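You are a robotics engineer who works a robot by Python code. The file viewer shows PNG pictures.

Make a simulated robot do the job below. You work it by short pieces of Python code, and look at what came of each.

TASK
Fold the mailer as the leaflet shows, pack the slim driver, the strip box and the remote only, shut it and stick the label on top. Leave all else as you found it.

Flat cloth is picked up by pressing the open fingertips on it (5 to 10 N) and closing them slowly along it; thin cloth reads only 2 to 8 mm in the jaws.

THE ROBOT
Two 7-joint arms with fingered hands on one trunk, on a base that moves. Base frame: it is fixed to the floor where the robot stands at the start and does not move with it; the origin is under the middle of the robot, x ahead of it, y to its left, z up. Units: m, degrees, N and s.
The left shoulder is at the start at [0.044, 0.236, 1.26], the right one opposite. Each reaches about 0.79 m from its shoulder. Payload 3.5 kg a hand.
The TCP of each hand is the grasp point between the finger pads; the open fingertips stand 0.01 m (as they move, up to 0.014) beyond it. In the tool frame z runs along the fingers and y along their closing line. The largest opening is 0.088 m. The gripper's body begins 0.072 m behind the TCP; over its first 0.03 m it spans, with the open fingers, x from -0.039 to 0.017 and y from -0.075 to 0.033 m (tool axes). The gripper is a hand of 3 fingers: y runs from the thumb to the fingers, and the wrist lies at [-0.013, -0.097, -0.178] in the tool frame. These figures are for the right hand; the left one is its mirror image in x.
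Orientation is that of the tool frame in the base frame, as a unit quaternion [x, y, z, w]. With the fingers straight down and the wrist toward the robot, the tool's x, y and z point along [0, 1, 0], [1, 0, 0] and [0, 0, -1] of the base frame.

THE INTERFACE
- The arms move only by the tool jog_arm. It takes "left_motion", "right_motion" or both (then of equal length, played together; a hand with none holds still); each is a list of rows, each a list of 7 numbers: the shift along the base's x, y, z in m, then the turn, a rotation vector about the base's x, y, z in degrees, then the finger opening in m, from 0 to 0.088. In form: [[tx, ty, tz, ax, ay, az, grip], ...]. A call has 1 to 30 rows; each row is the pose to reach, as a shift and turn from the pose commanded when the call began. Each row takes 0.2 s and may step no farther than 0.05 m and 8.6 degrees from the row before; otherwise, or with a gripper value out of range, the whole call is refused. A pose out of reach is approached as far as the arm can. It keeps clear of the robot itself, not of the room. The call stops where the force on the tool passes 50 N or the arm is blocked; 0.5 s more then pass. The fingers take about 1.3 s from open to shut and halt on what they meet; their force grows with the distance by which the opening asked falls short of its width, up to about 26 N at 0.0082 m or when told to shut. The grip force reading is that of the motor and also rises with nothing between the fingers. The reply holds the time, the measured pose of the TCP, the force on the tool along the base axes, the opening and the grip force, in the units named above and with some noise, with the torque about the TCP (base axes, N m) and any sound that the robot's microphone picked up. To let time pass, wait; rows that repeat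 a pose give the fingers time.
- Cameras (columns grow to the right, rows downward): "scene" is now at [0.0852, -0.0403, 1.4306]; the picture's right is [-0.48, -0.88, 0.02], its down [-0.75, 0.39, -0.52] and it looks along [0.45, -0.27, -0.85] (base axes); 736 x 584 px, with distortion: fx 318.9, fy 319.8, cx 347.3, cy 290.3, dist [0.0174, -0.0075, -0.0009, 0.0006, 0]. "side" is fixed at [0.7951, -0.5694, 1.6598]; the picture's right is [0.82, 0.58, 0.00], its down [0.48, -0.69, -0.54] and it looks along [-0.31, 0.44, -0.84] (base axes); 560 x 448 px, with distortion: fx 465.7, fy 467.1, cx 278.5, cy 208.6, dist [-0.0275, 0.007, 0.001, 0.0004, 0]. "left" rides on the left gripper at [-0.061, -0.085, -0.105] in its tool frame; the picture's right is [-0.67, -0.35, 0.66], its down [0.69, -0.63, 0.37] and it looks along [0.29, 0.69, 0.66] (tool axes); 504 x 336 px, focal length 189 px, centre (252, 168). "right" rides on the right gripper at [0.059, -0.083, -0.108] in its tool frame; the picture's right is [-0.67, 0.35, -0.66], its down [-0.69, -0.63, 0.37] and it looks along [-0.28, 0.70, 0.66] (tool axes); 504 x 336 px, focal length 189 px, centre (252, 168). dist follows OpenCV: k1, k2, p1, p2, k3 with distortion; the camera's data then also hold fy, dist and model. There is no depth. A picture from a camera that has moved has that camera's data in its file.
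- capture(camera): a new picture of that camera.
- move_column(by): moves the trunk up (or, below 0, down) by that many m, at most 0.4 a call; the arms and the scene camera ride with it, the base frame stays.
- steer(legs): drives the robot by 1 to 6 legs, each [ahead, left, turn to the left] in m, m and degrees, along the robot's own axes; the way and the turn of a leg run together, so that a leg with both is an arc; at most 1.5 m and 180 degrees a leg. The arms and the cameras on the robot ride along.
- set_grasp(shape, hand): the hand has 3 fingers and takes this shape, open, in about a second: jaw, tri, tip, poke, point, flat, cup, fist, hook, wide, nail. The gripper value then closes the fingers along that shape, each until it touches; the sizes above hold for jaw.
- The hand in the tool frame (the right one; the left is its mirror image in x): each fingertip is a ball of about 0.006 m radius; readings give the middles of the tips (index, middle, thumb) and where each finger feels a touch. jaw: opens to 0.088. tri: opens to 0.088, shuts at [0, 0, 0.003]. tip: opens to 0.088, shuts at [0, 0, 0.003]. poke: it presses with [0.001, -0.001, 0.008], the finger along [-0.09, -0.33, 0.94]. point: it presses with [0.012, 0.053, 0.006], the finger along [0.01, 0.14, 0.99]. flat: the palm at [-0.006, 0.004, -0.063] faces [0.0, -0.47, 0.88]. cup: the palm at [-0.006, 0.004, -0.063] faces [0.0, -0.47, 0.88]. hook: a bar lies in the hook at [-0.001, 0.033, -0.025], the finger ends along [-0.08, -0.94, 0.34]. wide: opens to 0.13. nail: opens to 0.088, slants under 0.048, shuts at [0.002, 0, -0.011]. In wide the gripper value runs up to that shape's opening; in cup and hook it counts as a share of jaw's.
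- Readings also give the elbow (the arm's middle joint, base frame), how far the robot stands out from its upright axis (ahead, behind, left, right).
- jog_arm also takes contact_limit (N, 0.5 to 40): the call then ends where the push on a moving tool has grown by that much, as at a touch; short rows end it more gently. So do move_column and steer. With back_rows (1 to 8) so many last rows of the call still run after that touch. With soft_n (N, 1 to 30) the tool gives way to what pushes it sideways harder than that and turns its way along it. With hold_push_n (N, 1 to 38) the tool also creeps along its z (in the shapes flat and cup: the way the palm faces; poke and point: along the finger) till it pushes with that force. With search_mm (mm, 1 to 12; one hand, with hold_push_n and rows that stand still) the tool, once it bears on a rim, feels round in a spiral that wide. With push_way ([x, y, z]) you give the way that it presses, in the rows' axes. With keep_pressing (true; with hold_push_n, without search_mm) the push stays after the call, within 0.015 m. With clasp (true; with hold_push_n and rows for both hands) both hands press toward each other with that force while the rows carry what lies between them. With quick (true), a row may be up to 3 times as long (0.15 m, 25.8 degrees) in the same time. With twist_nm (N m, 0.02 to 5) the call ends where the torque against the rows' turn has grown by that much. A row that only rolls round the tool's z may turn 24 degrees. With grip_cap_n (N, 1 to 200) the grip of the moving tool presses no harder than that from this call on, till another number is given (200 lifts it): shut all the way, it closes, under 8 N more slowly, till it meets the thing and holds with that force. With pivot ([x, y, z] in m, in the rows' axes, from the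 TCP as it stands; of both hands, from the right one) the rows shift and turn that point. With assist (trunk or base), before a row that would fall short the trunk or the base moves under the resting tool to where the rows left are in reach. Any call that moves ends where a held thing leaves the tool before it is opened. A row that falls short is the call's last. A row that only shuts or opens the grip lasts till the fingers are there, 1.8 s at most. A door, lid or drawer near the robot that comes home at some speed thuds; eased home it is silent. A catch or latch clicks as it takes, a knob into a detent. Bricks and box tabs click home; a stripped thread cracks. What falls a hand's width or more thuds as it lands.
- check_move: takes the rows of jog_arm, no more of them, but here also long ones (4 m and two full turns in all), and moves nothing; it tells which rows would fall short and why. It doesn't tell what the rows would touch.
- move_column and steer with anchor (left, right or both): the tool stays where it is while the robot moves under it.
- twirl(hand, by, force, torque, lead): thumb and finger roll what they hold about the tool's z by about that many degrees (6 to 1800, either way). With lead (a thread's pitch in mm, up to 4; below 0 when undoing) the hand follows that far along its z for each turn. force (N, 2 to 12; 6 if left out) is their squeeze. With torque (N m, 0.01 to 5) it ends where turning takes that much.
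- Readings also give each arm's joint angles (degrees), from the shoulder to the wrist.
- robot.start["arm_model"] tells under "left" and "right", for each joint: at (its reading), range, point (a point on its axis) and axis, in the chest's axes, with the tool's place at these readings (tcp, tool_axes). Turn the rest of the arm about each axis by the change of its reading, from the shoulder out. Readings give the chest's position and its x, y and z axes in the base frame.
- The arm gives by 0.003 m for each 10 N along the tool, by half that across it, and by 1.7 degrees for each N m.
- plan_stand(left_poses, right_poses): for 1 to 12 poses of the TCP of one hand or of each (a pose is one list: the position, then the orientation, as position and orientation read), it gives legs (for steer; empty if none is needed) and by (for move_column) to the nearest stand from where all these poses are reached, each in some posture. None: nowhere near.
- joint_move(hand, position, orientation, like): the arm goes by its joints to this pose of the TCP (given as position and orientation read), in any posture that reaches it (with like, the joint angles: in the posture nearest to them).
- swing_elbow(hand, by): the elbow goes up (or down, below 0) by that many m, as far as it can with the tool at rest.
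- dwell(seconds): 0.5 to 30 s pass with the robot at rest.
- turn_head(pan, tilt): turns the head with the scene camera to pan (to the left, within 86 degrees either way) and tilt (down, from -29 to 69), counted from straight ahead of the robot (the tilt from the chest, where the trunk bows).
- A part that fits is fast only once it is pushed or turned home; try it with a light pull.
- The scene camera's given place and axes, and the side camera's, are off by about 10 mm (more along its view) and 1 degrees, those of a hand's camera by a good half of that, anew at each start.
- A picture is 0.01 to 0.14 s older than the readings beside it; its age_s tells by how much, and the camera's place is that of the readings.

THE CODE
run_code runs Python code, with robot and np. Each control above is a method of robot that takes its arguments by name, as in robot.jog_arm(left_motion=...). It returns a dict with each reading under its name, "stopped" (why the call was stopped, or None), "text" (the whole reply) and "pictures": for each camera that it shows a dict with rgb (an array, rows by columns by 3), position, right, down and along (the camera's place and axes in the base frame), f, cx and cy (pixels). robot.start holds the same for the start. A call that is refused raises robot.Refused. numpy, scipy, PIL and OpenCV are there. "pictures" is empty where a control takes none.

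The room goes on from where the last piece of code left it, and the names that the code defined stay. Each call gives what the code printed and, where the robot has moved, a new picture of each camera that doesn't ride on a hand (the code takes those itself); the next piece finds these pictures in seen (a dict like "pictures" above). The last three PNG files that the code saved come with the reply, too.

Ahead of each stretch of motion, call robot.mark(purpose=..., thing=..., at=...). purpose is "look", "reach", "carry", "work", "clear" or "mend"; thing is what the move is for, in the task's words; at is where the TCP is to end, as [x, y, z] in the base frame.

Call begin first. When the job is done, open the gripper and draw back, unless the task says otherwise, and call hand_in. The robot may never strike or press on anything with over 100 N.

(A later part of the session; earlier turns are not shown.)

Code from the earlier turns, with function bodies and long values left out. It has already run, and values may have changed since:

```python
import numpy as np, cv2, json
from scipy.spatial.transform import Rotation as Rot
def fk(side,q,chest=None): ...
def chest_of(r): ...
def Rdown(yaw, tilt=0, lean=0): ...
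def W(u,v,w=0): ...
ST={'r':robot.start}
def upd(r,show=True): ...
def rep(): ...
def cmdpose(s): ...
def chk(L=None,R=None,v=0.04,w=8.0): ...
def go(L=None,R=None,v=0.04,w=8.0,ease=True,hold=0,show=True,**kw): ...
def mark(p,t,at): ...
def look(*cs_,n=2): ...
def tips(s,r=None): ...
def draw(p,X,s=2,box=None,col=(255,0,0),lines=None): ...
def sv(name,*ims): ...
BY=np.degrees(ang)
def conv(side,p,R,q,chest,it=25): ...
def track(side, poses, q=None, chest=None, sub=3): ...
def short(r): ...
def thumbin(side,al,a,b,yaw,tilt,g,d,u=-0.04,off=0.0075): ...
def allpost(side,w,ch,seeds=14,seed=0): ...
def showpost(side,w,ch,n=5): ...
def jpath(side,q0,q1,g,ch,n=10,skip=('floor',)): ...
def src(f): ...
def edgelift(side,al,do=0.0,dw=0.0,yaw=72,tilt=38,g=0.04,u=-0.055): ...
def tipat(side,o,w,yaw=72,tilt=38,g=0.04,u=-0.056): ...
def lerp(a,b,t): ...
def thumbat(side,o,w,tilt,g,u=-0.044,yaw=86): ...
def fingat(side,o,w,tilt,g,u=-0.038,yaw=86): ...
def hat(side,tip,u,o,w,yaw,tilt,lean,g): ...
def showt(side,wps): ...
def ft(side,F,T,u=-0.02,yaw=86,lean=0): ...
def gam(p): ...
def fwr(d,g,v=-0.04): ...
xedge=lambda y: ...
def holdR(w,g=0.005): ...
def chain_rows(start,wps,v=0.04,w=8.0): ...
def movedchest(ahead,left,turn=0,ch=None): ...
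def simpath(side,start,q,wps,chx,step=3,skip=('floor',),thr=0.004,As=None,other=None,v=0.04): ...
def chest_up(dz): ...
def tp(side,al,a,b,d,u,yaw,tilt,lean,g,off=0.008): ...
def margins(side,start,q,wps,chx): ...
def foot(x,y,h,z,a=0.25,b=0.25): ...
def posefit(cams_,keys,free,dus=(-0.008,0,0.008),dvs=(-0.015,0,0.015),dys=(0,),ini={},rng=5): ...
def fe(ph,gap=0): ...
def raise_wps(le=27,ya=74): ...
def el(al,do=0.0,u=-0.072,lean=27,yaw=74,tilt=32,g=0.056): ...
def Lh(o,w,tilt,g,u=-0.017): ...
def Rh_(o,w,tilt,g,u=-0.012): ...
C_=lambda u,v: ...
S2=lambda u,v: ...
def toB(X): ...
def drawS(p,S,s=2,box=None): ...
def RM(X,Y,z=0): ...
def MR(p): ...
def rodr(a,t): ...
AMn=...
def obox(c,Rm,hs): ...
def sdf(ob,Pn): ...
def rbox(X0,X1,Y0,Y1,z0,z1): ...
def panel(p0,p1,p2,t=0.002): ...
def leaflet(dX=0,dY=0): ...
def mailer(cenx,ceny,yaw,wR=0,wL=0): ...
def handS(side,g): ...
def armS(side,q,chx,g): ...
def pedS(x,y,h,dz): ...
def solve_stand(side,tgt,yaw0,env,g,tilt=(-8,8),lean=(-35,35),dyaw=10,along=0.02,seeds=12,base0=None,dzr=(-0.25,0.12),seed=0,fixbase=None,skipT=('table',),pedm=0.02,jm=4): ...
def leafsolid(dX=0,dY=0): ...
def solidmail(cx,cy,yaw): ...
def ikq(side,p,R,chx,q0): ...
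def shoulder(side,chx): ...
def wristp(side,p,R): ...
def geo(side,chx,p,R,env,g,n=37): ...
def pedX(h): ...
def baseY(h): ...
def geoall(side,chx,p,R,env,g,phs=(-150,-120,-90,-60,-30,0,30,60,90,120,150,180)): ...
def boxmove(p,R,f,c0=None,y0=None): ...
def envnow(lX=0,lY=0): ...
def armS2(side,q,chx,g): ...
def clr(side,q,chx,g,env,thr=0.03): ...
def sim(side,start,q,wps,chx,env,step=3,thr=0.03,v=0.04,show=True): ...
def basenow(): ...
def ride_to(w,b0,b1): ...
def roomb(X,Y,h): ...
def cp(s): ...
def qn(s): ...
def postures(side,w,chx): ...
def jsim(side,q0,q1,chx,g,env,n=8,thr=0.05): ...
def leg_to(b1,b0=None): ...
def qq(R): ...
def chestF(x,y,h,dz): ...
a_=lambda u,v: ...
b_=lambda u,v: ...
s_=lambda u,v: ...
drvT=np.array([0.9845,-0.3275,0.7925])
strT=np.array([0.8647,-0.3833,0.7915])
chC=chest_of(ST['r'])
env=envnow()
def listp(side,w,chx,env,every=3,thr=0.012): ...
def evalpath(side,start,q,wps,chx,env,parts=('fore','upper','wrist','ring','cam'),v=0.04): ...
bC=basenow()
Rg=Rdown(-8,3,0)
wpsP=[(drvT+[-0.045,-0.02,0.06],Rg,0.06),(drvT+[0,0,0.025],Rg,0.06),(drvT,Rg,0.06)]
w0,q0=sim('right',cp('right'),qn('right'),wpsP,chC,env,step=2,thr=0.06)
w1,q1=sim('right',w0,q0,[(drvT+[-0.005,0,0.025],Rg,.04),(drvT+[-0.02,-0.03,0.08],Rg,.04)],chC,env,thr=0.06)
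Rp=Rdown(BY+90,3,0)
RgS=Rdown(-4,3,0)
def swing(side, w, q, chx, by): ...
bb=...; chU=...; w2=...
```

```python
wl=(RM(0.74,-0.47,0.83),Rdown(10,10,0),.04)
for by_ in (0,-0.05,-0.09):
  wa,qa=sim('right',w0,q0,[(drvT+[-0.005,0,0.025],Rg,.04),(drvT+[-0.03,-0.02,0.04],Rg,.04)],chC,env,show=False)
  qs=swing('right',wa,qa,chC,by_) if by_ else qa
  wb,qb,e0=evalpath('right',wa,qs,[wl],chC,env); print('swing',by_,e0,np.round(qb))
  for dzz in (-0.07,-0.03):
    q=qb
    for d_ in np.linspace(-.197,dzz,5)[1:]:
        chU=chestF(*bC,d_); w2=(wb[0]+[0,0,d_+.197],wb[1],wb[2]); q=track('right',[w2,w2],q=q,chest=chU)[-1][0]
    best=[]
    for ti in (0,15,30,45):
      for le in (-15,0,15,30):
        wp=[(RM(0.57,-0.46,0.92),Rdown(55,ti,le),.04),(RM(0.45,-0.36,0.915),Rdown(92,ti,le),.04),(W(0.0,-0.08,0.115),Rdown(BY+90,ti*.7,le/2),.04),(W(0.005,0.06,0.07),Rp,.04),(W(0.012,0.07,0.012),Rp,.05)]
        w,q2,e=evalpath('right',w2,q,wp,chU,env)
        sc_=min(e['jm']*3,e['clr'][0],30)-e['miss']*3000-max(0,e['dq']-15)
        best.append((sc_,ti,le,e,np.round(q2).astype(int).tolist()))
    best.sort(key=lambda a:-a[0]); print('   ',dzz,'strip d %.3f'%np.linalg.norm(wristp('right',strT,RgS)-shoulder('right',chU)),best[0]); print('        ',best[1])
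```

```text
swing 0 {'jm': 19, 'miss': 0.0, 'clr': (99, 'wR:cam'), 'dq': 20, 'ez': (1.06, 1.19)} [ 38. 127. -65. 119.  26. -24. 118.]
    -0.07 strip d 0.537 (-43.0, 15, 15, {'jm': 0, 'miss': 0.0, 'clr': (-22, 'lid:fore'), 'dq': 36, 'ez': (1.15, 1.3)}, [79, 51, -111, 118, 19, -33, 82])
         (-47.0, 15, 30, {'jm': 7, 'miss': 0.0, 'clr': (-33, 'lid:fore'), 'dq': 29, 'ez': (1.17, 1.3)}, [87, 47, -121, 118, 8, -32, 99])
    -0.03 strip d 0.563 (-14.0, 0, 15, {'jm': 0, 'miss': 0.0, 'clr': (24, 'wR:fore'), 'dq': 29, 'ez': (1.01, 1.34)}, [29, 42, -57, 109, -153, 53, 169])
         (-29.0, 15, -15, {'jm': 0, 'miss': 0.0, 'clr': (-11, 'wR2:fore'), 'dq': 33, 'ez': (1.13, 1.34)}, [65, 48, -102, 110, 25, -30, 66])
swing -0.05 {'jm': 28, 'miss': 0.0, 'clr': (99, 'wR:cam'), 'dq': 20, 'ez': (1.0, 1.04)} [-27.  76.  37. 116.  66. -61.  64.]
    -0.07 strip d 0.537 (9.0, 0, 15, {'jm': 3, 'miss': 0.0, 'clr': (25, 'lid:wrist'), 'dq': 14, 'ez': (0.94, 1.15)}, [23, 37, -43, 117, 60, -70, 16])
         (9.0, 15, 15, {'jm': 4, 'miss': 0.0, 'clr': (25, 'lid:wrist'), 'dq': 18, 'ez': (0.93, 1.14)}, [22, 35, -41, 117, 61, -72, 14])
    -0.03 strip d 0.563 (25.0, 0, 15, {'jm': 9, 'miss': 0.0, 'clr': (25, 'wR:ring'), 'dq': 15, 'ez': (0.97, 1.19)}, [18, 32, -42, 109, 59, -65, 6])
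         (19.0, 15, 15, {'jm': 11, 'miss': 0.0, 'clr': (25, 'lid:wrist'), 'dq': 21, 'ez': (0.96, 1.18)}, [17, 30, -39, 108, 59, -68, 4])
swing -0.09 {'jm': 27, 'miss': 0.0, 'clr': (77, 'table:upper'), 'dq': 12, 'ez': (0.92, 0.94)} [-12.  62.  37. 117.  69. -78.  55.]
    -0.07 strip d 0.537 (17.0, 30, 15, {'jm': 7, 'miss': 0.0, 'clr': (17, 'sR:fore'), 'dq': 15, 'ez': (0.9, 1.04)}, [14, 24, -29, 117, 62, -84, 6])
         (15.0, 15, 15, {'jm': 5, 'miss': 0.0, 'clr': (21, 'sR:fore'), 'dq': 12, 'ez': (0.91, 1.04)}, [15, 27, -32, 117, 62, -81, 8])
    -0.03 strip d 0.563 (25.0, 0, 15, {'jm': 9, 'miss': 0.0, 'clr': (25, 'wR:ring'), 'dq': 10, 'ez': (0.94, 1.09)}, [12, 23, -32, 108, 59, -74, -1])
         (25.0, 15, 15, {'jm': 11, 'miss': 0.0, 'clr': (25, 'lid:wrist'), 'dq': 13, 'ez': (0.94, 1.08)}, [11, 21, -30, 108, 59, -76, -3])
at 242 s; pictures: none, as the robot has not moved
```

```python
mark('reach','slim driver',drvT)
r=go(R=[(drvT+[-0.045,-0.02,0.06],Rg,0.06),(drvT+[0,0,0.024],Rg,0.06)],v=0.035,show=False); short(r); rep()
pC=look('right','side',n=2)
DC=[np.array(p_) for p_ in [(0.971,-0.271,.7945),(1.0127,-0.276,.7945),(0.998,-0.385,.7945),(0.956,-0.378,.7945)]]
print(np.round(tips('right'),4))
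sv('a.png',draw(pC['right'],DC+list(tips('right')),s=3.5))
```

```text
t 244.1 stopped: None
  l p [0.4417 0.1604 0.8841] box [0.0232 0.2588 0.1016] F [0.7, 0.4, 1.0] M [-0.02, 0.01, 0.01] w 0.031 gf 0.0 
     q [91.9, 57.0, -60.5, 108.5, 128.5, -93.3, 2.8] el [0.1799, 0.3408, 1.0512]
  r p [ 0.9868 -0.3271  0.8152] box [ 0.5147 -0.2827  0.0327] F [0.0, -0.2, 0.2] M [0.0, -0.03, 0.0] w 0.0621 gf 0.0 
     q [59.9, 77.1, -40.1, 58.5, 75.1, -67.3, 64.5] el [0.6114, -0.4417, 1.0063]
  > right joints allow a turn about the tool's z of: [50.0, -50.0]
  > stops so far: 1
[[ 1.0227 -0.3276  0.8127]
 [ 1.0203 -0.3421  0.8133]
 [ 0.9516 -0.3219  0.8107]]
at 244 s; pictures: scene, side, a.png
```

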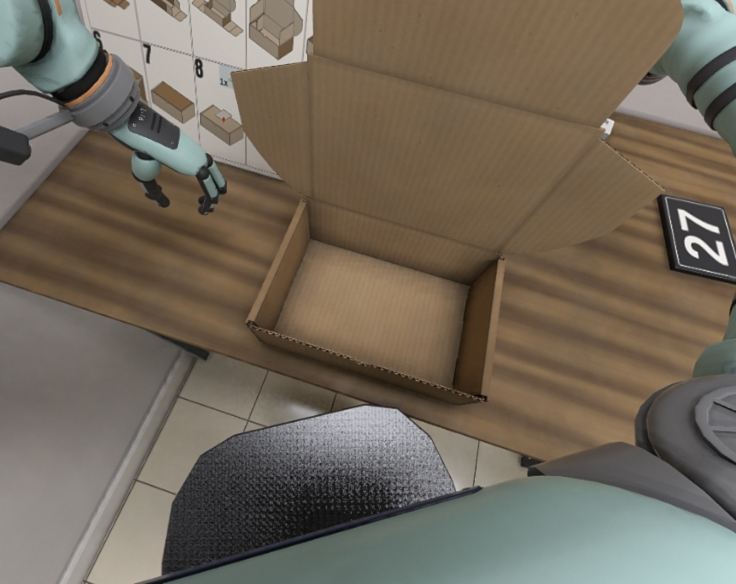

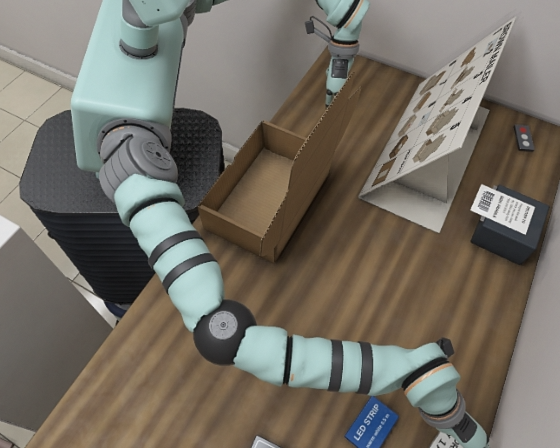

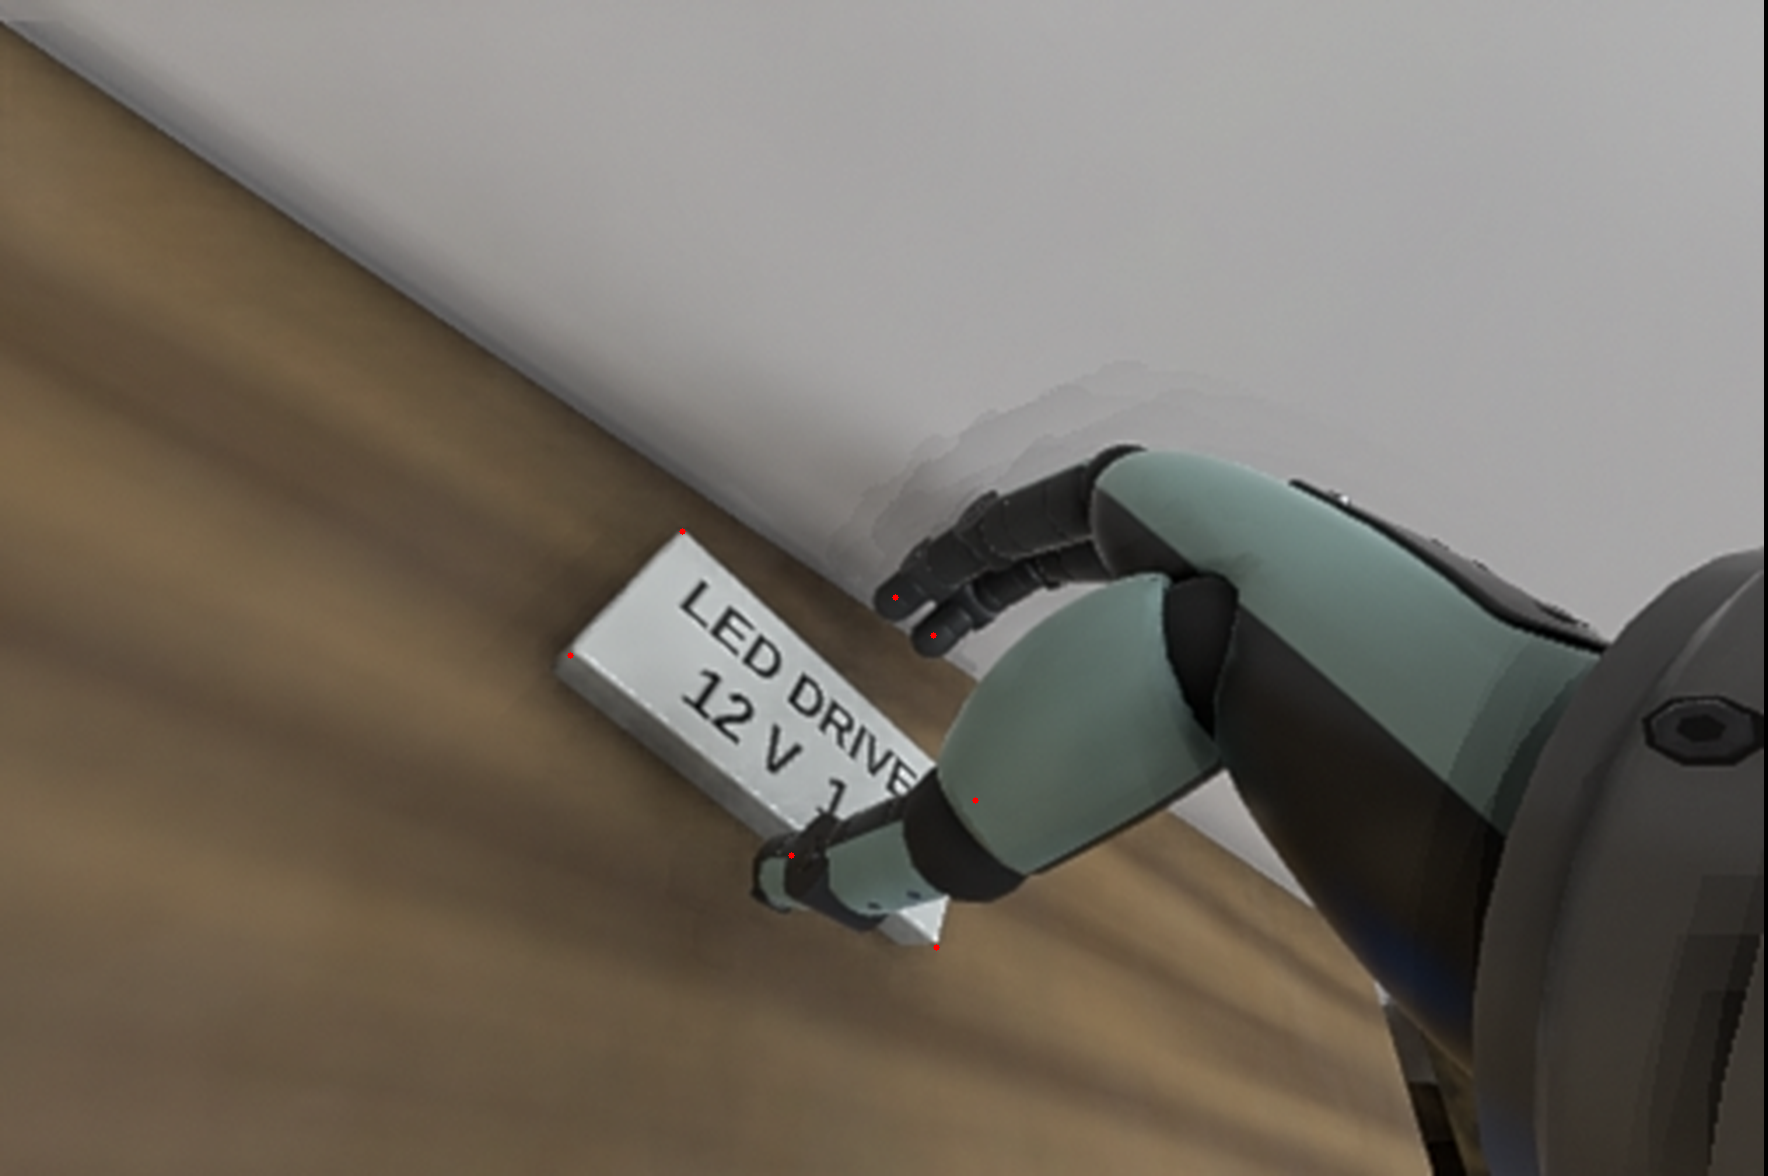

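```python
r=go(R=[(drvT+[-0.0005,0,0.0002],Rg,0.06)],v=0.012,show=False); short(r); print(r['right_force'],np.round(tips('right'),4).tolist())
c_=cmdpose('right')
r=go(R=[(c_[0],c_[1],0.02)],grip_cap_n=16,show=False); short(r); print(r['right_width'],r['right_gripper_force'],r['right_force'],r.get('right_touch'),np.round(tips('right'),4).tolist())
if r['right_width']>0.034:
    mark('carry','slim driver',W(0.012,0.07,0.012))
    r=go(R=[(drvT+[-0.003,0,0.02],Rg,0.02),(drvT+[-0.025,-0.015,0.055],Rg,0.02)],v=0.02,show=False); short(r); rep()
pC=look('right','side',n=1)
sv('a.png',draw(pC['right'],[],s=3))
```

```text
[-0.1, 0.6, 0.7] [[1.0187, -0.3281, 0.7896], [1.0162, -0.3426, 0.7902], [0.9475, -0.3226, 0.7874]]
0.0358 16.0 [0.4, 0.8, -0.6] [[0.0046, 0.0214, 0.0027], [-0.0104, 0.0224, 0.0023], [0.0003, -0.0204, 0.0035]] [[1.007, -0.3267, 0.7903], [1.0066, -0.3409, 0.7903], [0.959, -0.3242, 0.7875]]
t 247.9 stopped: None
  l p [0.4416 0.1603 0.8839] box [0.0231 0.2587 0.1014] F [-0.7, 1.1, -0.2] M [-0.03, 0.01, -0.03] w 0.031 gf 0.0 
     q [91.8, 57.0, -60.5, 108.4, 128.5, -93.3, 2.7] el [0.1799, 0.3408, 1.0512]
  r p [ 0.9608 -0.3429  0.8474] box [ 0.4872 -0.2957  0.0649] F [1.2, 0.0, -1.4] M [0.02, -0.02, -0.02] w 0.0354 gf 15.8 
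     q [54.7, 85.7, -37.7, 70.3, 78.8, -70.0, 70.3] el [0.5941, -0.476, 1.0314]
  > right_touch: [[0.005, 0.0203, 0.0029], [-0.0098, 0.0213, 0.0026], [0.0004, -0.0219, 0.0023]]
  > right joints allow a turn about the tool's z of: [70.0, -70.0]
  > stops so far: 1
at 248 s; pictures: scene, side, a.png
```

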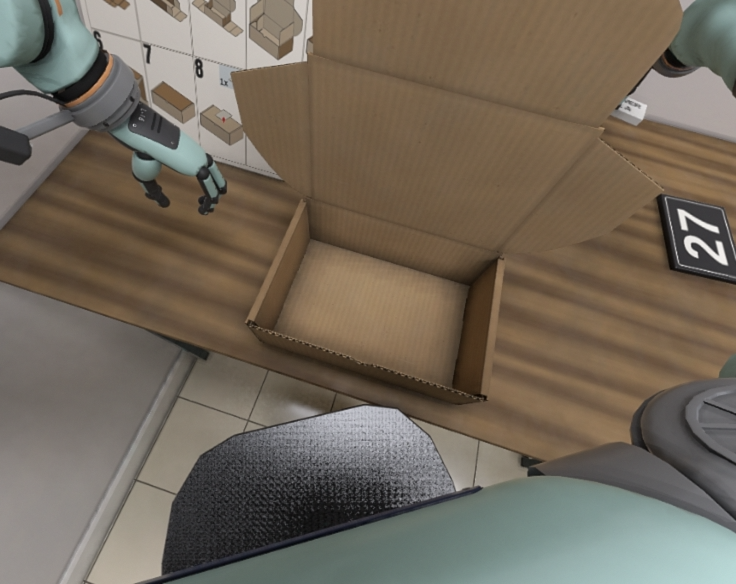

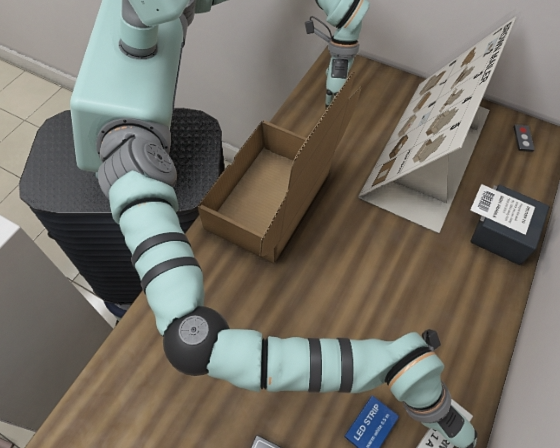

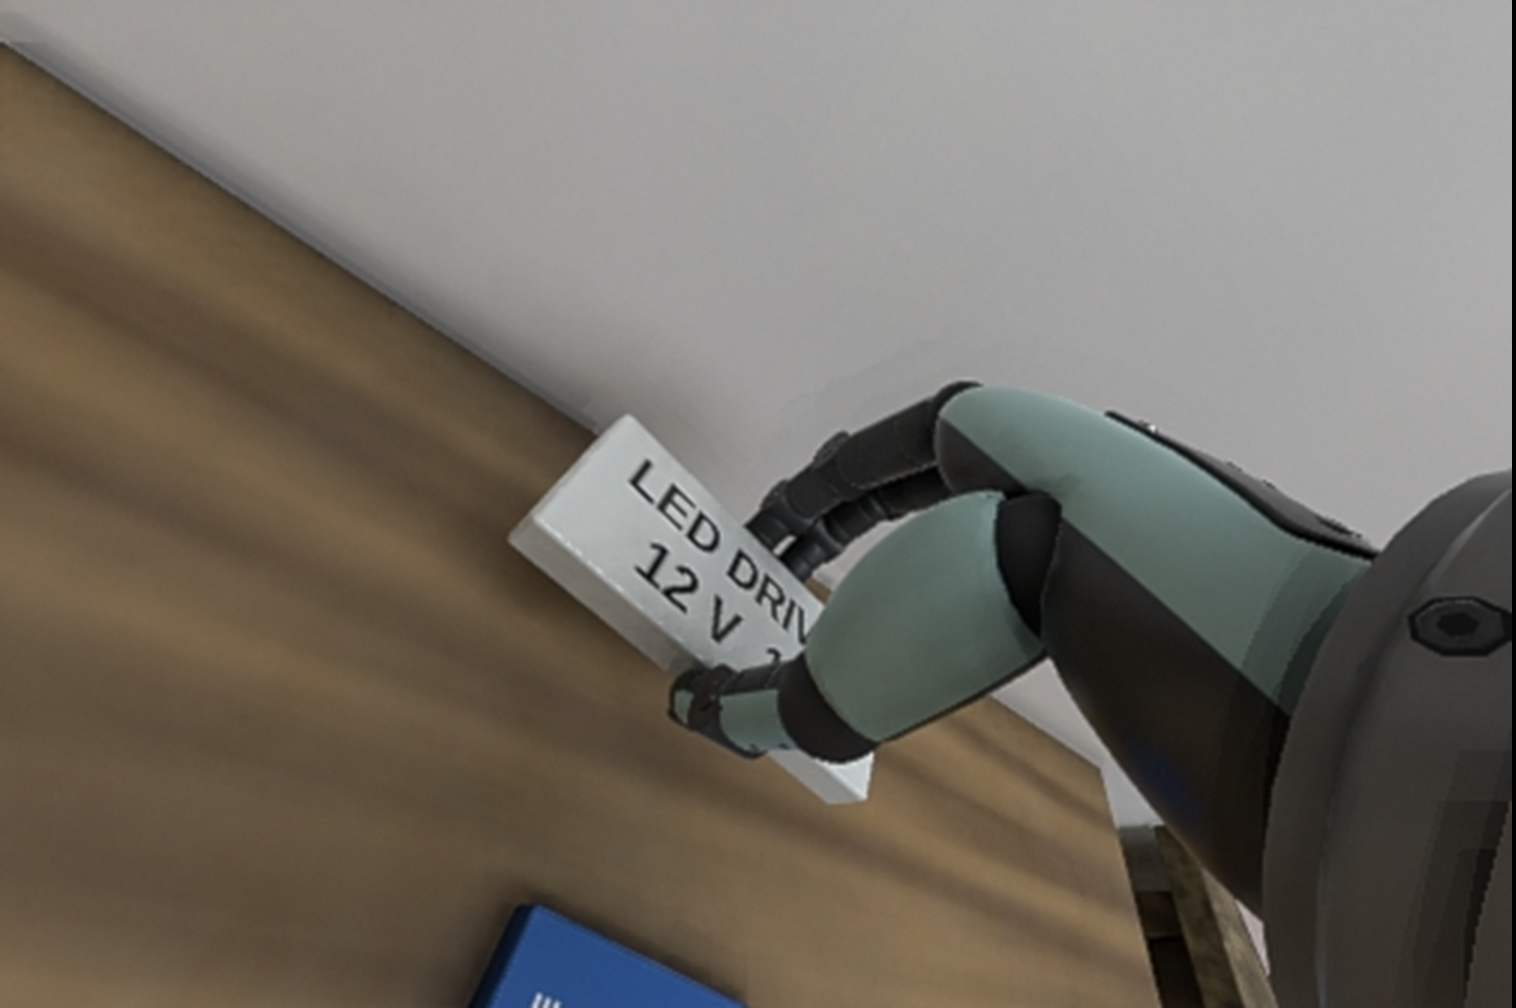

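```python
chC=chest_of(ST['r'])
wl=(RM(0.76,-0.47,0.845),Rdown(15,5,0),.02)
fam=[q for q in postures('right',wl,chC) if q[5]<0]
fam.sort(key=lambda q:abs(fk('right',q,chC)[2][3][2]-0.935)+(0 if MR(fk('right',q,chC)[2][3])[1]<-0.45 else 9))
for q in fam[:3]: print(np.round(q),np.round(MR(fk('right',q,chC)[2][3]),2))
qL_=fam[0]; jsim('right',qn('right'),qL_,chC,0.04,env,n=6,thr=0.08)
q=qL_; dzz=-0.025
for d_ in np.linspace(-.197,dzz,5)[1:]:
    chU=chestF(*bC,d_); w2=(wl[0]+[0,0,d_+.197],wl[1],0.04); q=track('right',[w2,w2],q=q,chest=chU)[-1][0]
print(np.round(q))
def carry(vp,g=0.02,ti=10,le=12): return [(RM(0.57,-0.46,0.93),Rdown(55,ti,le),g),(RM(0.45,-0.36,0.92),Rdown(92,ti,le),g),(W(0.0,-0.08,0.118),Rdown(BY+90,ti*.7,le/2),g),(W(0.005,vp-0.008,0.075),Rp,g),(W(0.012,vp,0.016),Rp,g)]
w,q2=sim('right',w2,q,carry(0.07,0.04),chU,env,step=2,thr=0.04)
wL=cp('left'); q=qn('left')
for d_ in np.linspace(-.197,dzz,5)[1:]:
    chU=chestF(*bC,d_); w3=(wL[0]+[0,0,d_+.197],wL[1],0.03); q=track('left',[w3,w3],q=q,chest=chU)[-1][0]; print(clr('left',q,chU,.03,env,0.06)[0])
```

```text
[ -4.  64.  37. 109.  80. -85.  47.] [ 0.41 -0.62  0.92]
[   8.   52.   41.  109.   79. -102.   44.] [ 0.42 -0.58  0.86]
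[ 156.  141. -143.  109.   78.  -62.   46.] [ 0.39 -0.63  1.02]
0.00 [ 0.92 -0.44  0.85] z [ 0.06 -0.01 -1.  ] el [ 0.55 -0.53  1.03] {'table:thT': 61, 'wallB:idx': 53}
0.17 [ 0.89 -0.4   0.83] z [ 0.01  0.02 -1.  ] el [ 0.54 -0.54  1.  ] {'table:midT': 38, 'wallB:mid': 76}
0.33 [ 0.86 -0.39  0.81] z [-0.02  0.05 -1.  ] el [ 0.52 -0.55  0.98] {'table:midT': 24}
0.50 [ 0.84 -0.38  0.81] z [-0.03  0.07 -1.  ] el [ 0.5  -0.57  0.96] {'table:midT': 19}
0.67 [ 0.81 -0.4   0.81] z [-0.01  0.08 -1.  ] el [ 0.48 -0.58  0.94] {'table:midT': 24}
0.83 [ 0.79 -0.43  0.83] z [ 0.03  0.06 -1.  ] el [ 0.44 -0.6   0.93] {'table:thT': 36}
1.00 [ 0.76 -0.47  0.85] z [ 0.09  0.01 -1.  ] el [ 0.41 -0.62  0.92] {'table:thT': 54}
[  5.  63.  19.  98.  75. -84.  44.]
 1 [ 0.69 -0.47  0.99] [-10, 57, 29, 106, 86, -78, 25] el [ 0.34 -0.63  1.07]  {}
 3 [ 0.62 -0.46  0.95] [-20, 49, 34, 110, 102, -78, 4] el [ 0.28 -0.64  1.05]  {}
 5 [ 0.56 -0.45  0.93] [-26, 44, 35, 112, 115, -83, -13] el [ 0.24 -0.64  1.04]  {}
 7 [ 0.51 -0.41  0.92] [-27, 44, 29, 119, 121, -88, -18] el [ 0.24 -0.64  1.04]  {'wR:mid': 31}
 9 [ 0.46 -0.36  0.92] [-26, 45, 22, 125, 123, -92, -21] el [ 0.24 -0.64  1.04]  {'wR:palm': 33}
11 [ 0.44 -0.29  0.91] [-17, 42, 9, 132, 107, -89, -12] el [ 0.27 -0.61  1.01]  {'wR:ring': 34, 'sR:midT': 33}
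13 [ 0.43 -0.21  0.9 ] [-6, 36, -7, 133, 90, -90, -2] el [ 0.3  -0.55  0.98]  {'wR:wrist': 37, 'wR2:wrist': 35, 'sR:thT': 29}
15 [ 0.44 -0.14  0.87] [4, 26, -18, 126, 75, -92, 4] el [ 0.32 -0.49  0.95]  {'lid:wrist': 33, 'wR:wrist': 38, 'wR2:wrist': 35}
17 [ 0.44 -0.08  0.84] [9, 18, -25, 115, 62, -88, 1] el [ 0.32 -0.43  0.94]  {'lid:wrist': 33, 'sL:mid': 18}
18 [ 0.44 -0.07  0.8 ] [8, 16, -26, 107, 59, -80, -7] el [ 0.32 -0.43  0.93]  {'table:thT': 9, 'lid:wrist': 26, 'sR:fore': 31, 'sL:mid': 12, 'fr:cam': 34}
{'wallL:upper': 37, 'wL:mid': 38}
{'wallL:upper': 50, 'wL:mid': 41}
{'wallL:upper': 60, 'wL:mid': 53}
{}
at 248 s; pictures: none, as the robot has not moved
```

```python
w=cp('right'); qs=swing('right',w,qn('right'),chC,-0.075); print(np.round(qs),clr('right',qs,chC,0.04,env,0.07)[0])
wl=(RM(0.77,-0.47,0.845),Rdown(15,5,0),.02)
wb,qb,e0=evalpath('right',w,qs,[wl],chC,env); print(e0,np.round(qb))
if e0['clr'][0]>30:
    r=robot.swing_elbow(hand='right',by=-0.075); upd(r,False); short(r); print(r['right_joint angles'],np.round(MR(r['right_elbow']),3))
    wb,qb,e0=evalpath('right',cp('right'),qn('right'),[wl],chC,env); print(e0,np.round(qb))
    if e0['clr'][0]>30:
        r=go(R=[wl],v=0.04,show=False); short(r); print(r['stopped'],r['right_joint angles'],np.round(MR(r['right_elbow']),3))
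        r=robot.move_column(by=0.172); upd(r,False); short(r); rep(); print(r['chest position'],r['chest axes'],r['trunk travel left (down, up)'])
```

```text
[ 45.  70.  -4.  68.  66. -86.  63.] {'table:thT': 57, 'wallB:idx': 51}
{'jm': 37, 'miss': 0.0, 'clr': (109, 'wR:upper'), 'dq': 15, 'ez': (0.95, 0.97)} [ -8.  71.  35. 106.  81. -76.  47.]
[44.6, 70.9, -4.7, 69.5, 66.6, -86.3, 64.3] [ 0.544 -0.519  0.96 ]
{'jm': 38, 'miss': 0.0, 'clr': (109, 'wR:upper'), 'dq': 15, 'ez': (0.96, 0.97)} [ -9.  72.  34. 106.  81. -76.  47.]
None [-7.6, 70.8, 34.5, 106.6, 80.4, -77.5, 48.1] [ 0.409 -0.632  0.951]
t 253.4 stopped: None
  l p [0.4446 0.161  1.0556] box [0.0261 0.2591 0.2731] F [0.3, 0.6, 1.0] M [0.01, 0.01, 0.03] w 0.031 gf 0.0 
     q [82.1, 47.1, -64.7, 90.2, 128.8, -92.8, -9.8] el [0.1558, 0.2907, 1.2329]
  r p [ 0.8145 -0.3874  1.0176] box [ 0.3371 -0.3248  0.2351] F [-0.7, -0.1, -1.3] M [0.03, 0.0, -0.03] w 0.0357 gf 16.2 
     q [1.9, 82.8, 2.8, 94.9, 79.4, -63.7, 49.4] el [0.4749, -0.5938, 1.183]
  > right_touch: [[0.0047, 0.0208, 0.0028], [-0.0088, 0.0217, 0.0022], [-0.0001, -0.0212, 0.0033]]
  > stops so far: 1
[0.1041, -0.199, 1.2231] [[0.809, 0.5838, -0.0687], [-0.5851, 0.811, 0.0015], [0.0566, 0.039, 0.9976]] [-0.301, 0.154]
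at 253 s; pictures: scene, side
```

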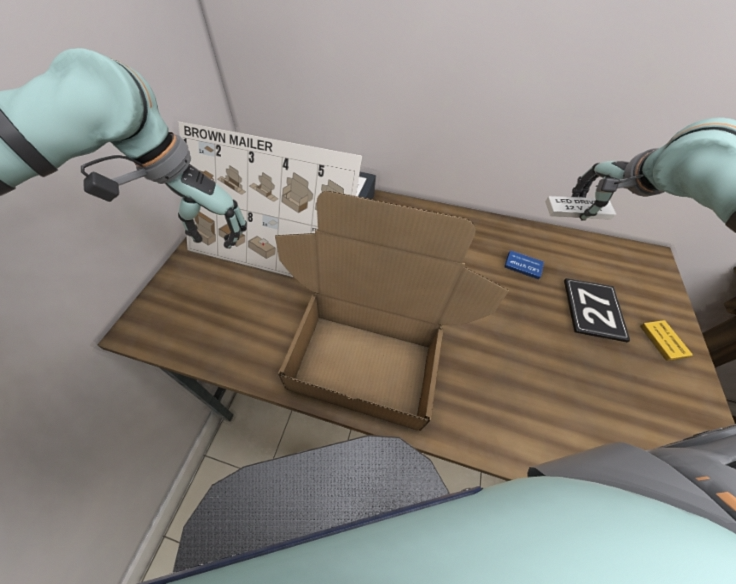

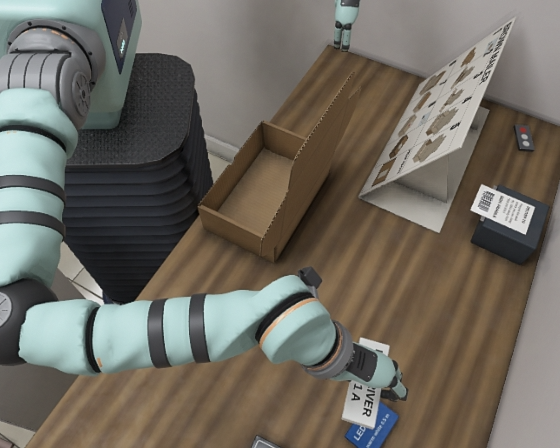

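```python
chC=chest_of(ST['r']); env=envnow()
def itemclr(rows,hx,hy,z0,z1,env,skip=('table',)):
    Pn=np.array([[x,y,z] for x in np.linspace(-hx,hx,7) for y in (-hy,0,hy) for z in (z0,z1)]); o=[]
    for w in rows:
        C=w[0]+Pn@w[1].T; d={k:sdf(ob,C).min() for k,ob in env.items() if k not in skip}; k=min(d,key=d.get); o.append('%s%d'%(k,d[k]*1000))
    return o
def carry(vp,g=0.02,ti=10,le=12,wz=0.018): return [(RM(0.56,-0.47,0.94),Rdown(55,ti,le),g),(RM(0.445,-0.37,0.92),Rdown(92,ti,le),g),(W(-0.003,-0.08,0.122),Rdown(BY+90,ti*.7,le/2),g),(W(0.005,vp-0.01,0.075),Rp,g),(W(0.012,vp,wz),Rp,g)]
wp=carry(0.068)
w,q2=sim('right',cp('right'),qn('right'),[(a,b,0.036) for a,b,c in wp],chC,env,step=2,thr=0.04)
print(itemclr(chain_rows(cp('right'),wp),0.056,0.021,-0.003,0.012,env))
chk(R=wp)
```

```text
1 [ 0.7  -0.47  0.99] [-21, 77, 21, 104, 89, -54, 28] el [ 0.35 -0.67  1.17]  {}
 3 [ 0.63 -0.47  0.96] [-32, 66, 29, 110, 104, -55, 2] el [ 0.29 -0.68  1.14]  {}
 5 [ 0.56 -0.47  0.94] [-37, 56, 32, 112, 120, -63, -20] el [ 0.24 -0.68  1.11]  {}
 7 [ 0.51 -0.43  0.93] [-37, 56, 27, 118, 124, -69, -26] el [ 0.24 -0.68  1.11]  {}
 9 [ 0.46 -0.39  0.92] [-35, 58, 20, 124, 125, -73, -30] el [ 0.25 -0.68  1.1 ]  {'wR:mid': 36}
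11 [ 0.44 -0.32  0.92] [-25, 59, 8, 131, 113, -70, -23] el [ 0.29 -0.66  1.08]  {}
13 [ 0.43 -0.25  0.91] [-10, 55, -9, 134, 94, -70, -6] el [ 0.33 -0.62  1.05]  {'sR:thT': 24}
15 [ 0.43 -0.18  0.89] [5, 45, -23, 131, 78, -76, 6] el [ 0.37 -0.56  1.  ]  {'lid:wrist': 35, 'wR:wrist': 39, 'wR2:wrist': 34}
17 [ 0.44 -0.1   0.86] [14, 33, -33, 122, 67, -80, 12] el [ 0.38 -0.48  0.97]  {'lid:wrist': 36}
19 [ 0.44 -0.08  0.8 ] [15, 27, -36, 108, 59, -71, 2] el [ 0.37 -0.46  0.95]  {'table:thT': 11, 'lid:wrist': 26, 'sL:mid': 15, 'fr:cam': 36}
['wR177', 'wR144', 'wR117', 'wR98', 'wR76', 'wR70', 'wR63', 'wR62', 'wR51', 'wR36', 'wR38', 'wR231', 'sR20', 'sR14', 'fr34', 'fr30', 'fr31', 'lid30', 'lid25', 'lid18']
check 21 rows: every row is in reach
right fingertips at the last pose, as now bent (base frame): [[0.443, -0.007, 0.799], [0.457, -0.005, 0.8], [0.453, -0.054, 0.797]]
at 253 s; pictures: scene, side
```

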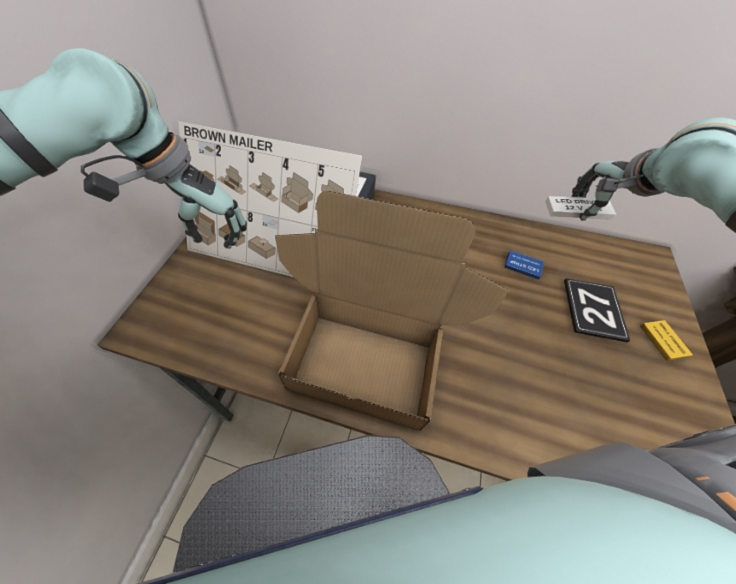

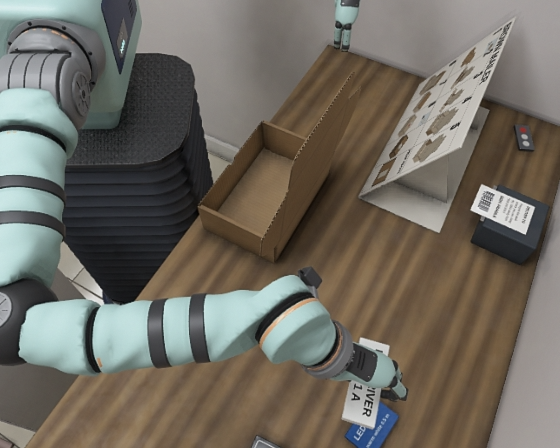

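```python
def carry(vp,g=0.02,ti=10,le=12,wz=0.018): return [(RM(0.56,-0.47,0.94),Rdown(55,ti,le),g),(RM(0.445,-0.37,0.925),Rdown(92,ti,le),g),(W(-0.003,-0.08,0.131),Rdown(BY+90,ti*.7,le/2),g),(W(0.005,vp-0.01,0.08),Rp,g),(W(0.012,vp,wz),Rp,g)]
mark('carry','slim driver',W(0.012,0.068,0.012))
r=go(R=carry(0.068),v=0.038,show=False); short(r); rep()
if not r['stopped']:
    r=go(R=[(W(0.012,0.068,0.010),Rp,0.02)],v=0.004,contact_limit=3,show=False); short(r); rep()
pC=look('right','scene',n=1)
sv('a.png',draw(pC['right'],[],s=3))
```

```text
t 258.6 stopped: None
  l p [0.4428 0.1608 1.0553] box [0.0243 0.2591 0.2728] F [0.1, -0.4, 0.7] M [0.01, 0.03, 0.02] w 0.031 gf 0.1 
     q [81.9, 47.1, -64.7, 90.4, 128.6, -92.7, -9.8] el [0.1553, 0.2912, 1.2351]
  r p [ 0.448  -0.0312  0.8   ] box [0.0096 0.0676 0.0175] F [-0.3, -0.1, -0.4] M [-0.01, 0.0, 0.02] w 0.0352 gf 16.4 
     q [14.6, 27.6, -36.5, 107.7, 59.3, -69.3, 1.3] el [0.4101, -0.416, 0.9588]
  > right_touch: [[0.0044, 0.0209, 0.0027], [-0.0091, 0.0216, 0.0035], [0.0009, -0.0215, 0.0029]]
  > right joints allow a turn about the tool's z of: [60.0, -250.0]
  > stops so far: 1
!! stopped in row 3 (right hand): the force on the tool changed by as much as was asked; the commanded pose now lies on the row's line, as far along as the tool got []
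t 259.9 stopped: stopped in row 3 (right hand): the force on the tool changed by as much as was asked; the commanded pose now lies on the row's line, as far along as the tool got
  l p [0.4429 0.1609 1.0552] box [0.0244 0.2592 0.2727] F [0.1, -0.2, -1.6] M [0.03, 0.0, -0.03] w 0.031 gf 0.0 
     q [81.9, 47.1, -64.7, 90.4, 128.6, -92.7, -9.8] el [0.1553, 0.2912, 1.2351]
  r p [ 0.4499 -0.0303  0.7956] box [0.0116 0.0683 0.0131] F [-0.6, -0.4, -0.1] M [-0.02, 0.03, 0.02] w 0.0356 gf 15.6 
     q [15.0, 27.3, -36.8, 106.6, 59.1, -69.2, 1.1] el [0.413, -0.4158, 0.9574]
  > right_touch: [[0.0051, 0.0209, 0.0036], [-0.0106, 0.0203, 0.003], [0.0003, -0.021, 0.0023]]
  > right joints allow a turn about the tool's z of: [60.0, -250.0]
  > stops so far: 1
  > stopped in row 3 (right hand): the force on the tool changed by as much as was asked; the commanded pose now lies on the row's line, as far along as the tool got
at 260 s; pictures: scene, side, a.png
```

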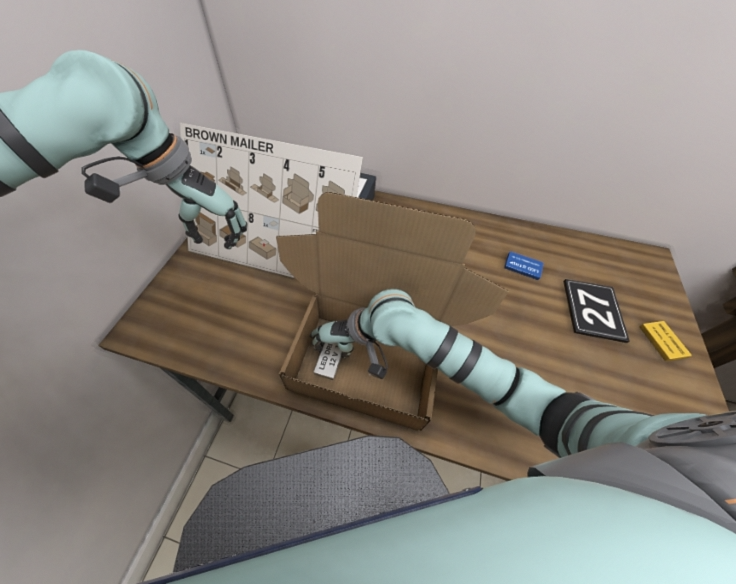

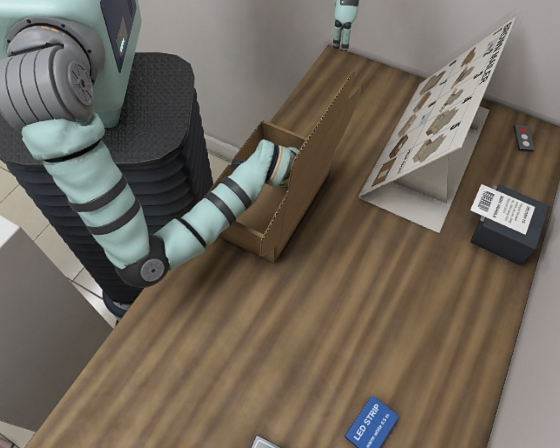

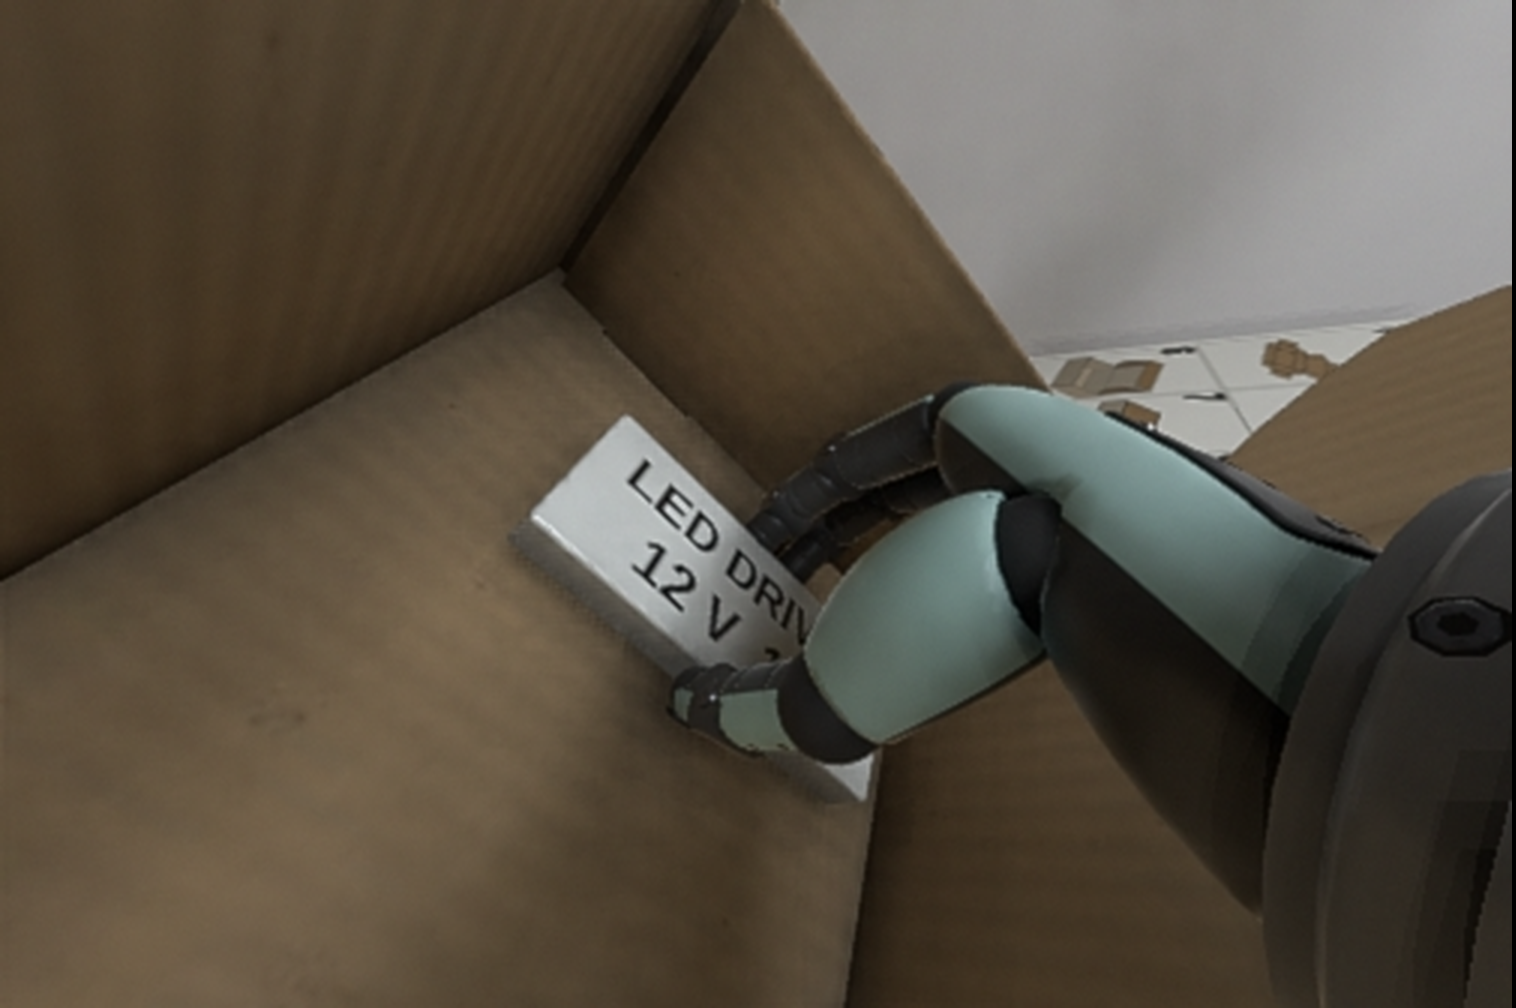

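```python
RgS=Rdown(-4.3,2,0); strT=np.array([0.8647,-0.3833,0.7912]); chC=chest_of(ST['r'])
print('d',np.linalg.norm(wristp('right',strT,RgS)-shoulder('right',chC)))
c_=cp('right')
wp=[(c_[0],c_[1],0.05),(c_[0]+[0,0,0.025],Rp,0.05),(W(0.005,0.045,0.085),Rp,0.05),(W(-0.003,-0.08,0.125),Rdown(BY+90,7,6),0.05),(RM(0.445,-0.37,0.92),Rdown(90,10,12),0.055),(RM(0.56,-0.47,0.91),Rdown(55,10,12),0.07),(strT+[-0.06,-0.01,0.07],Rdown(8,4,3),0.072),(strT+[0,0,0.024],RgS,0.072)]
w,q2=sim('right',c_,qn('right'),wp+[(strT,RgS,0.072)],chC,env,step=2,thr=0.03)
chk(R=wp+[(strT,RgS,0.072)])
```

```text
d 0.5717119064564234
 1 [ 0.44 -0.08  0.8 ] [15, 27, -37, 106, 59, -69, 1] el [ 0.37 -0.45  0.96]  {'table:thT': 6, 'lid:wrist': 26, 'sL:mid': 13}
 3 [ 0.44 -0.1   0.86] [16, 33, -34, 119, 65, -79, 11] el [ 0.38 -0.47  0.97]  {}
 5 [ 0.43 -0.16  0.89] [7, 45, -25, 130, 77, -76, 8] el [ 0.37 -0.55  1.  ]  {}
 7 [ 0.43 -0.24  0.91] [-7, 57, -12, 134, 91, -68, -4] el [ 0.34 -0.62  1.05]  {'sR:thT': 25}
 9 [ 0.44 -0.31  0.92] [-24, 62, 4, 131, 110, -64, -23] el [ 0.3  -0.66  1.1 ]  {}
11 [ 0.46 -0.38  0.92] [-36, 61, 17, 124, 124, -67, -34] el [ 0.26 -0.68  1.12]  {}
13 [ 0.51 -0.43  0.91] [-38, 59, 23, 116, 123, -63, -32] el [ 0.24 -0.68  1.12]  {}
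15 [ 0.56 -0.47  0.91] [-37, 58, 25, 108, 120, -57, -27] el [ 0.25 -0.68  1.11]  {}
17 [ 0.62 -0.47  0.89] [-29, 64, 17, 104, 100, -44, -7] el [ 0.29 -0.67  1.12]  {}
19 [ 0.68 -0.47  0.88] [-16, 65, 7, 97, 76, -43, 23] el [ 0.33 -0.65  1.11]  {}
21 [ 0.75 -0.47  0.86] [-1, 60, 1, 87, 59, -54, 44] el [ 0.38 -0.61  1.07]  {}
23 [ 0.81 -0.47  0.82] [18, 51, -5, 65, 46, -58, 52] el [ 0.43 -0.54  1.05]  {}
24 [ 0.82 -0.47  0.79] [23, 47, -8, 54, 41, -52, 50] el [ 0.44 -0.51  1.04]  {'table:thT': 2}
check 26 rows: every row is in reach
right fingertips at the last pose, as now bent (base frame): [[0.891, -0.38, 0.789], [0.891, -0.395, 0.789], [0.843, -0.381, 0.788]]
at 260 s; pictures: scene, side
```

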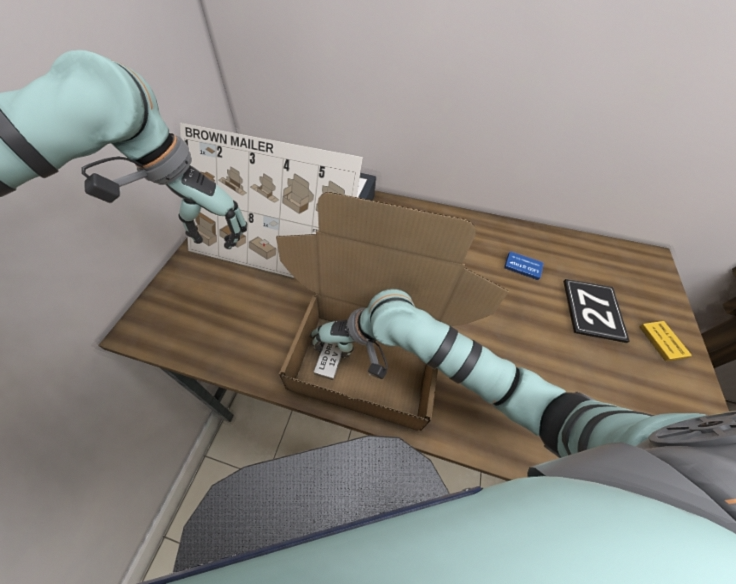

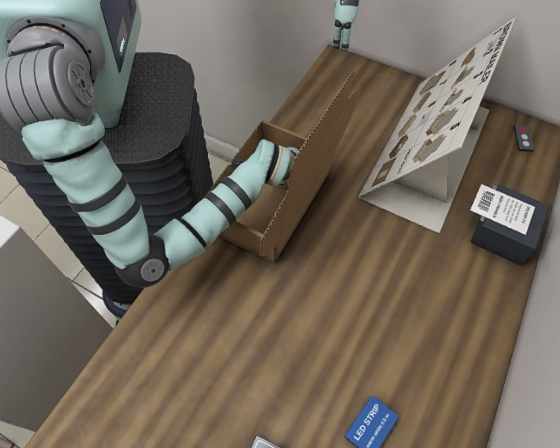

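```python
mark('clear','slim driver',wp[2][0])
r=go(R=wp[:1],show=False); short(r); print(r['right_width'],r['stopped'])
if r['right_width']>0.046:
    mark('reach','strip box',strT)
    r=go(R=wp[1:],v=0.04,show=False); short(r); rep()
pC=look('right','scene',n=2)
SC=[np.array(p_) for p_ in [(0.8405,-0.339,.7925),(0.895,-0.343,.7925),(0.889,-0.428,.7925),(0.834,-0.423,.7925)]]
print(np.round(tips('right'),4))
sv('a.png',draw(pC['right'],SC+list(tips('right')),s=3))
```

```text
0.049 None
t 267.0 stopped: None
  l p [0.4439 0.1609 1.0569] box [0.0254 0.2591 0.2744] F [0.3, -1.5, 0.3] M [0.0, 0.01, -0.02] w 0.031 gf 0.1 
     q [82.0, 47.2, -64.7, 90.5, 128.6, -92.7, -9.7] el [0.1553, 0.2912, 1.2351]
  r p [ 0.8653 -0.3824  0.8155] box [ 0.3881 -0.3251  0.033 ] F [-0.5, 0.1, -0.5] M [0.01, 0.0, 0.02] w 0.0722 gf 0.1 
     q [20.7, 48.5, -4.5, 61.4, 41.7, -58.6, 52.9] el [0.4923, -0.4784, 1.0405]
  > right joints allow a turn about the tool's z of: [70.0, -60.0]
  > stops so far: 1
[[ 0.9078 -0.3804  0.8127]
 [ 0.9066 -0.3943  0.814 ]
 [ 0.8227 -0.3787  0.8111]]
at 267 s; pictures: scene, side, a.png
```

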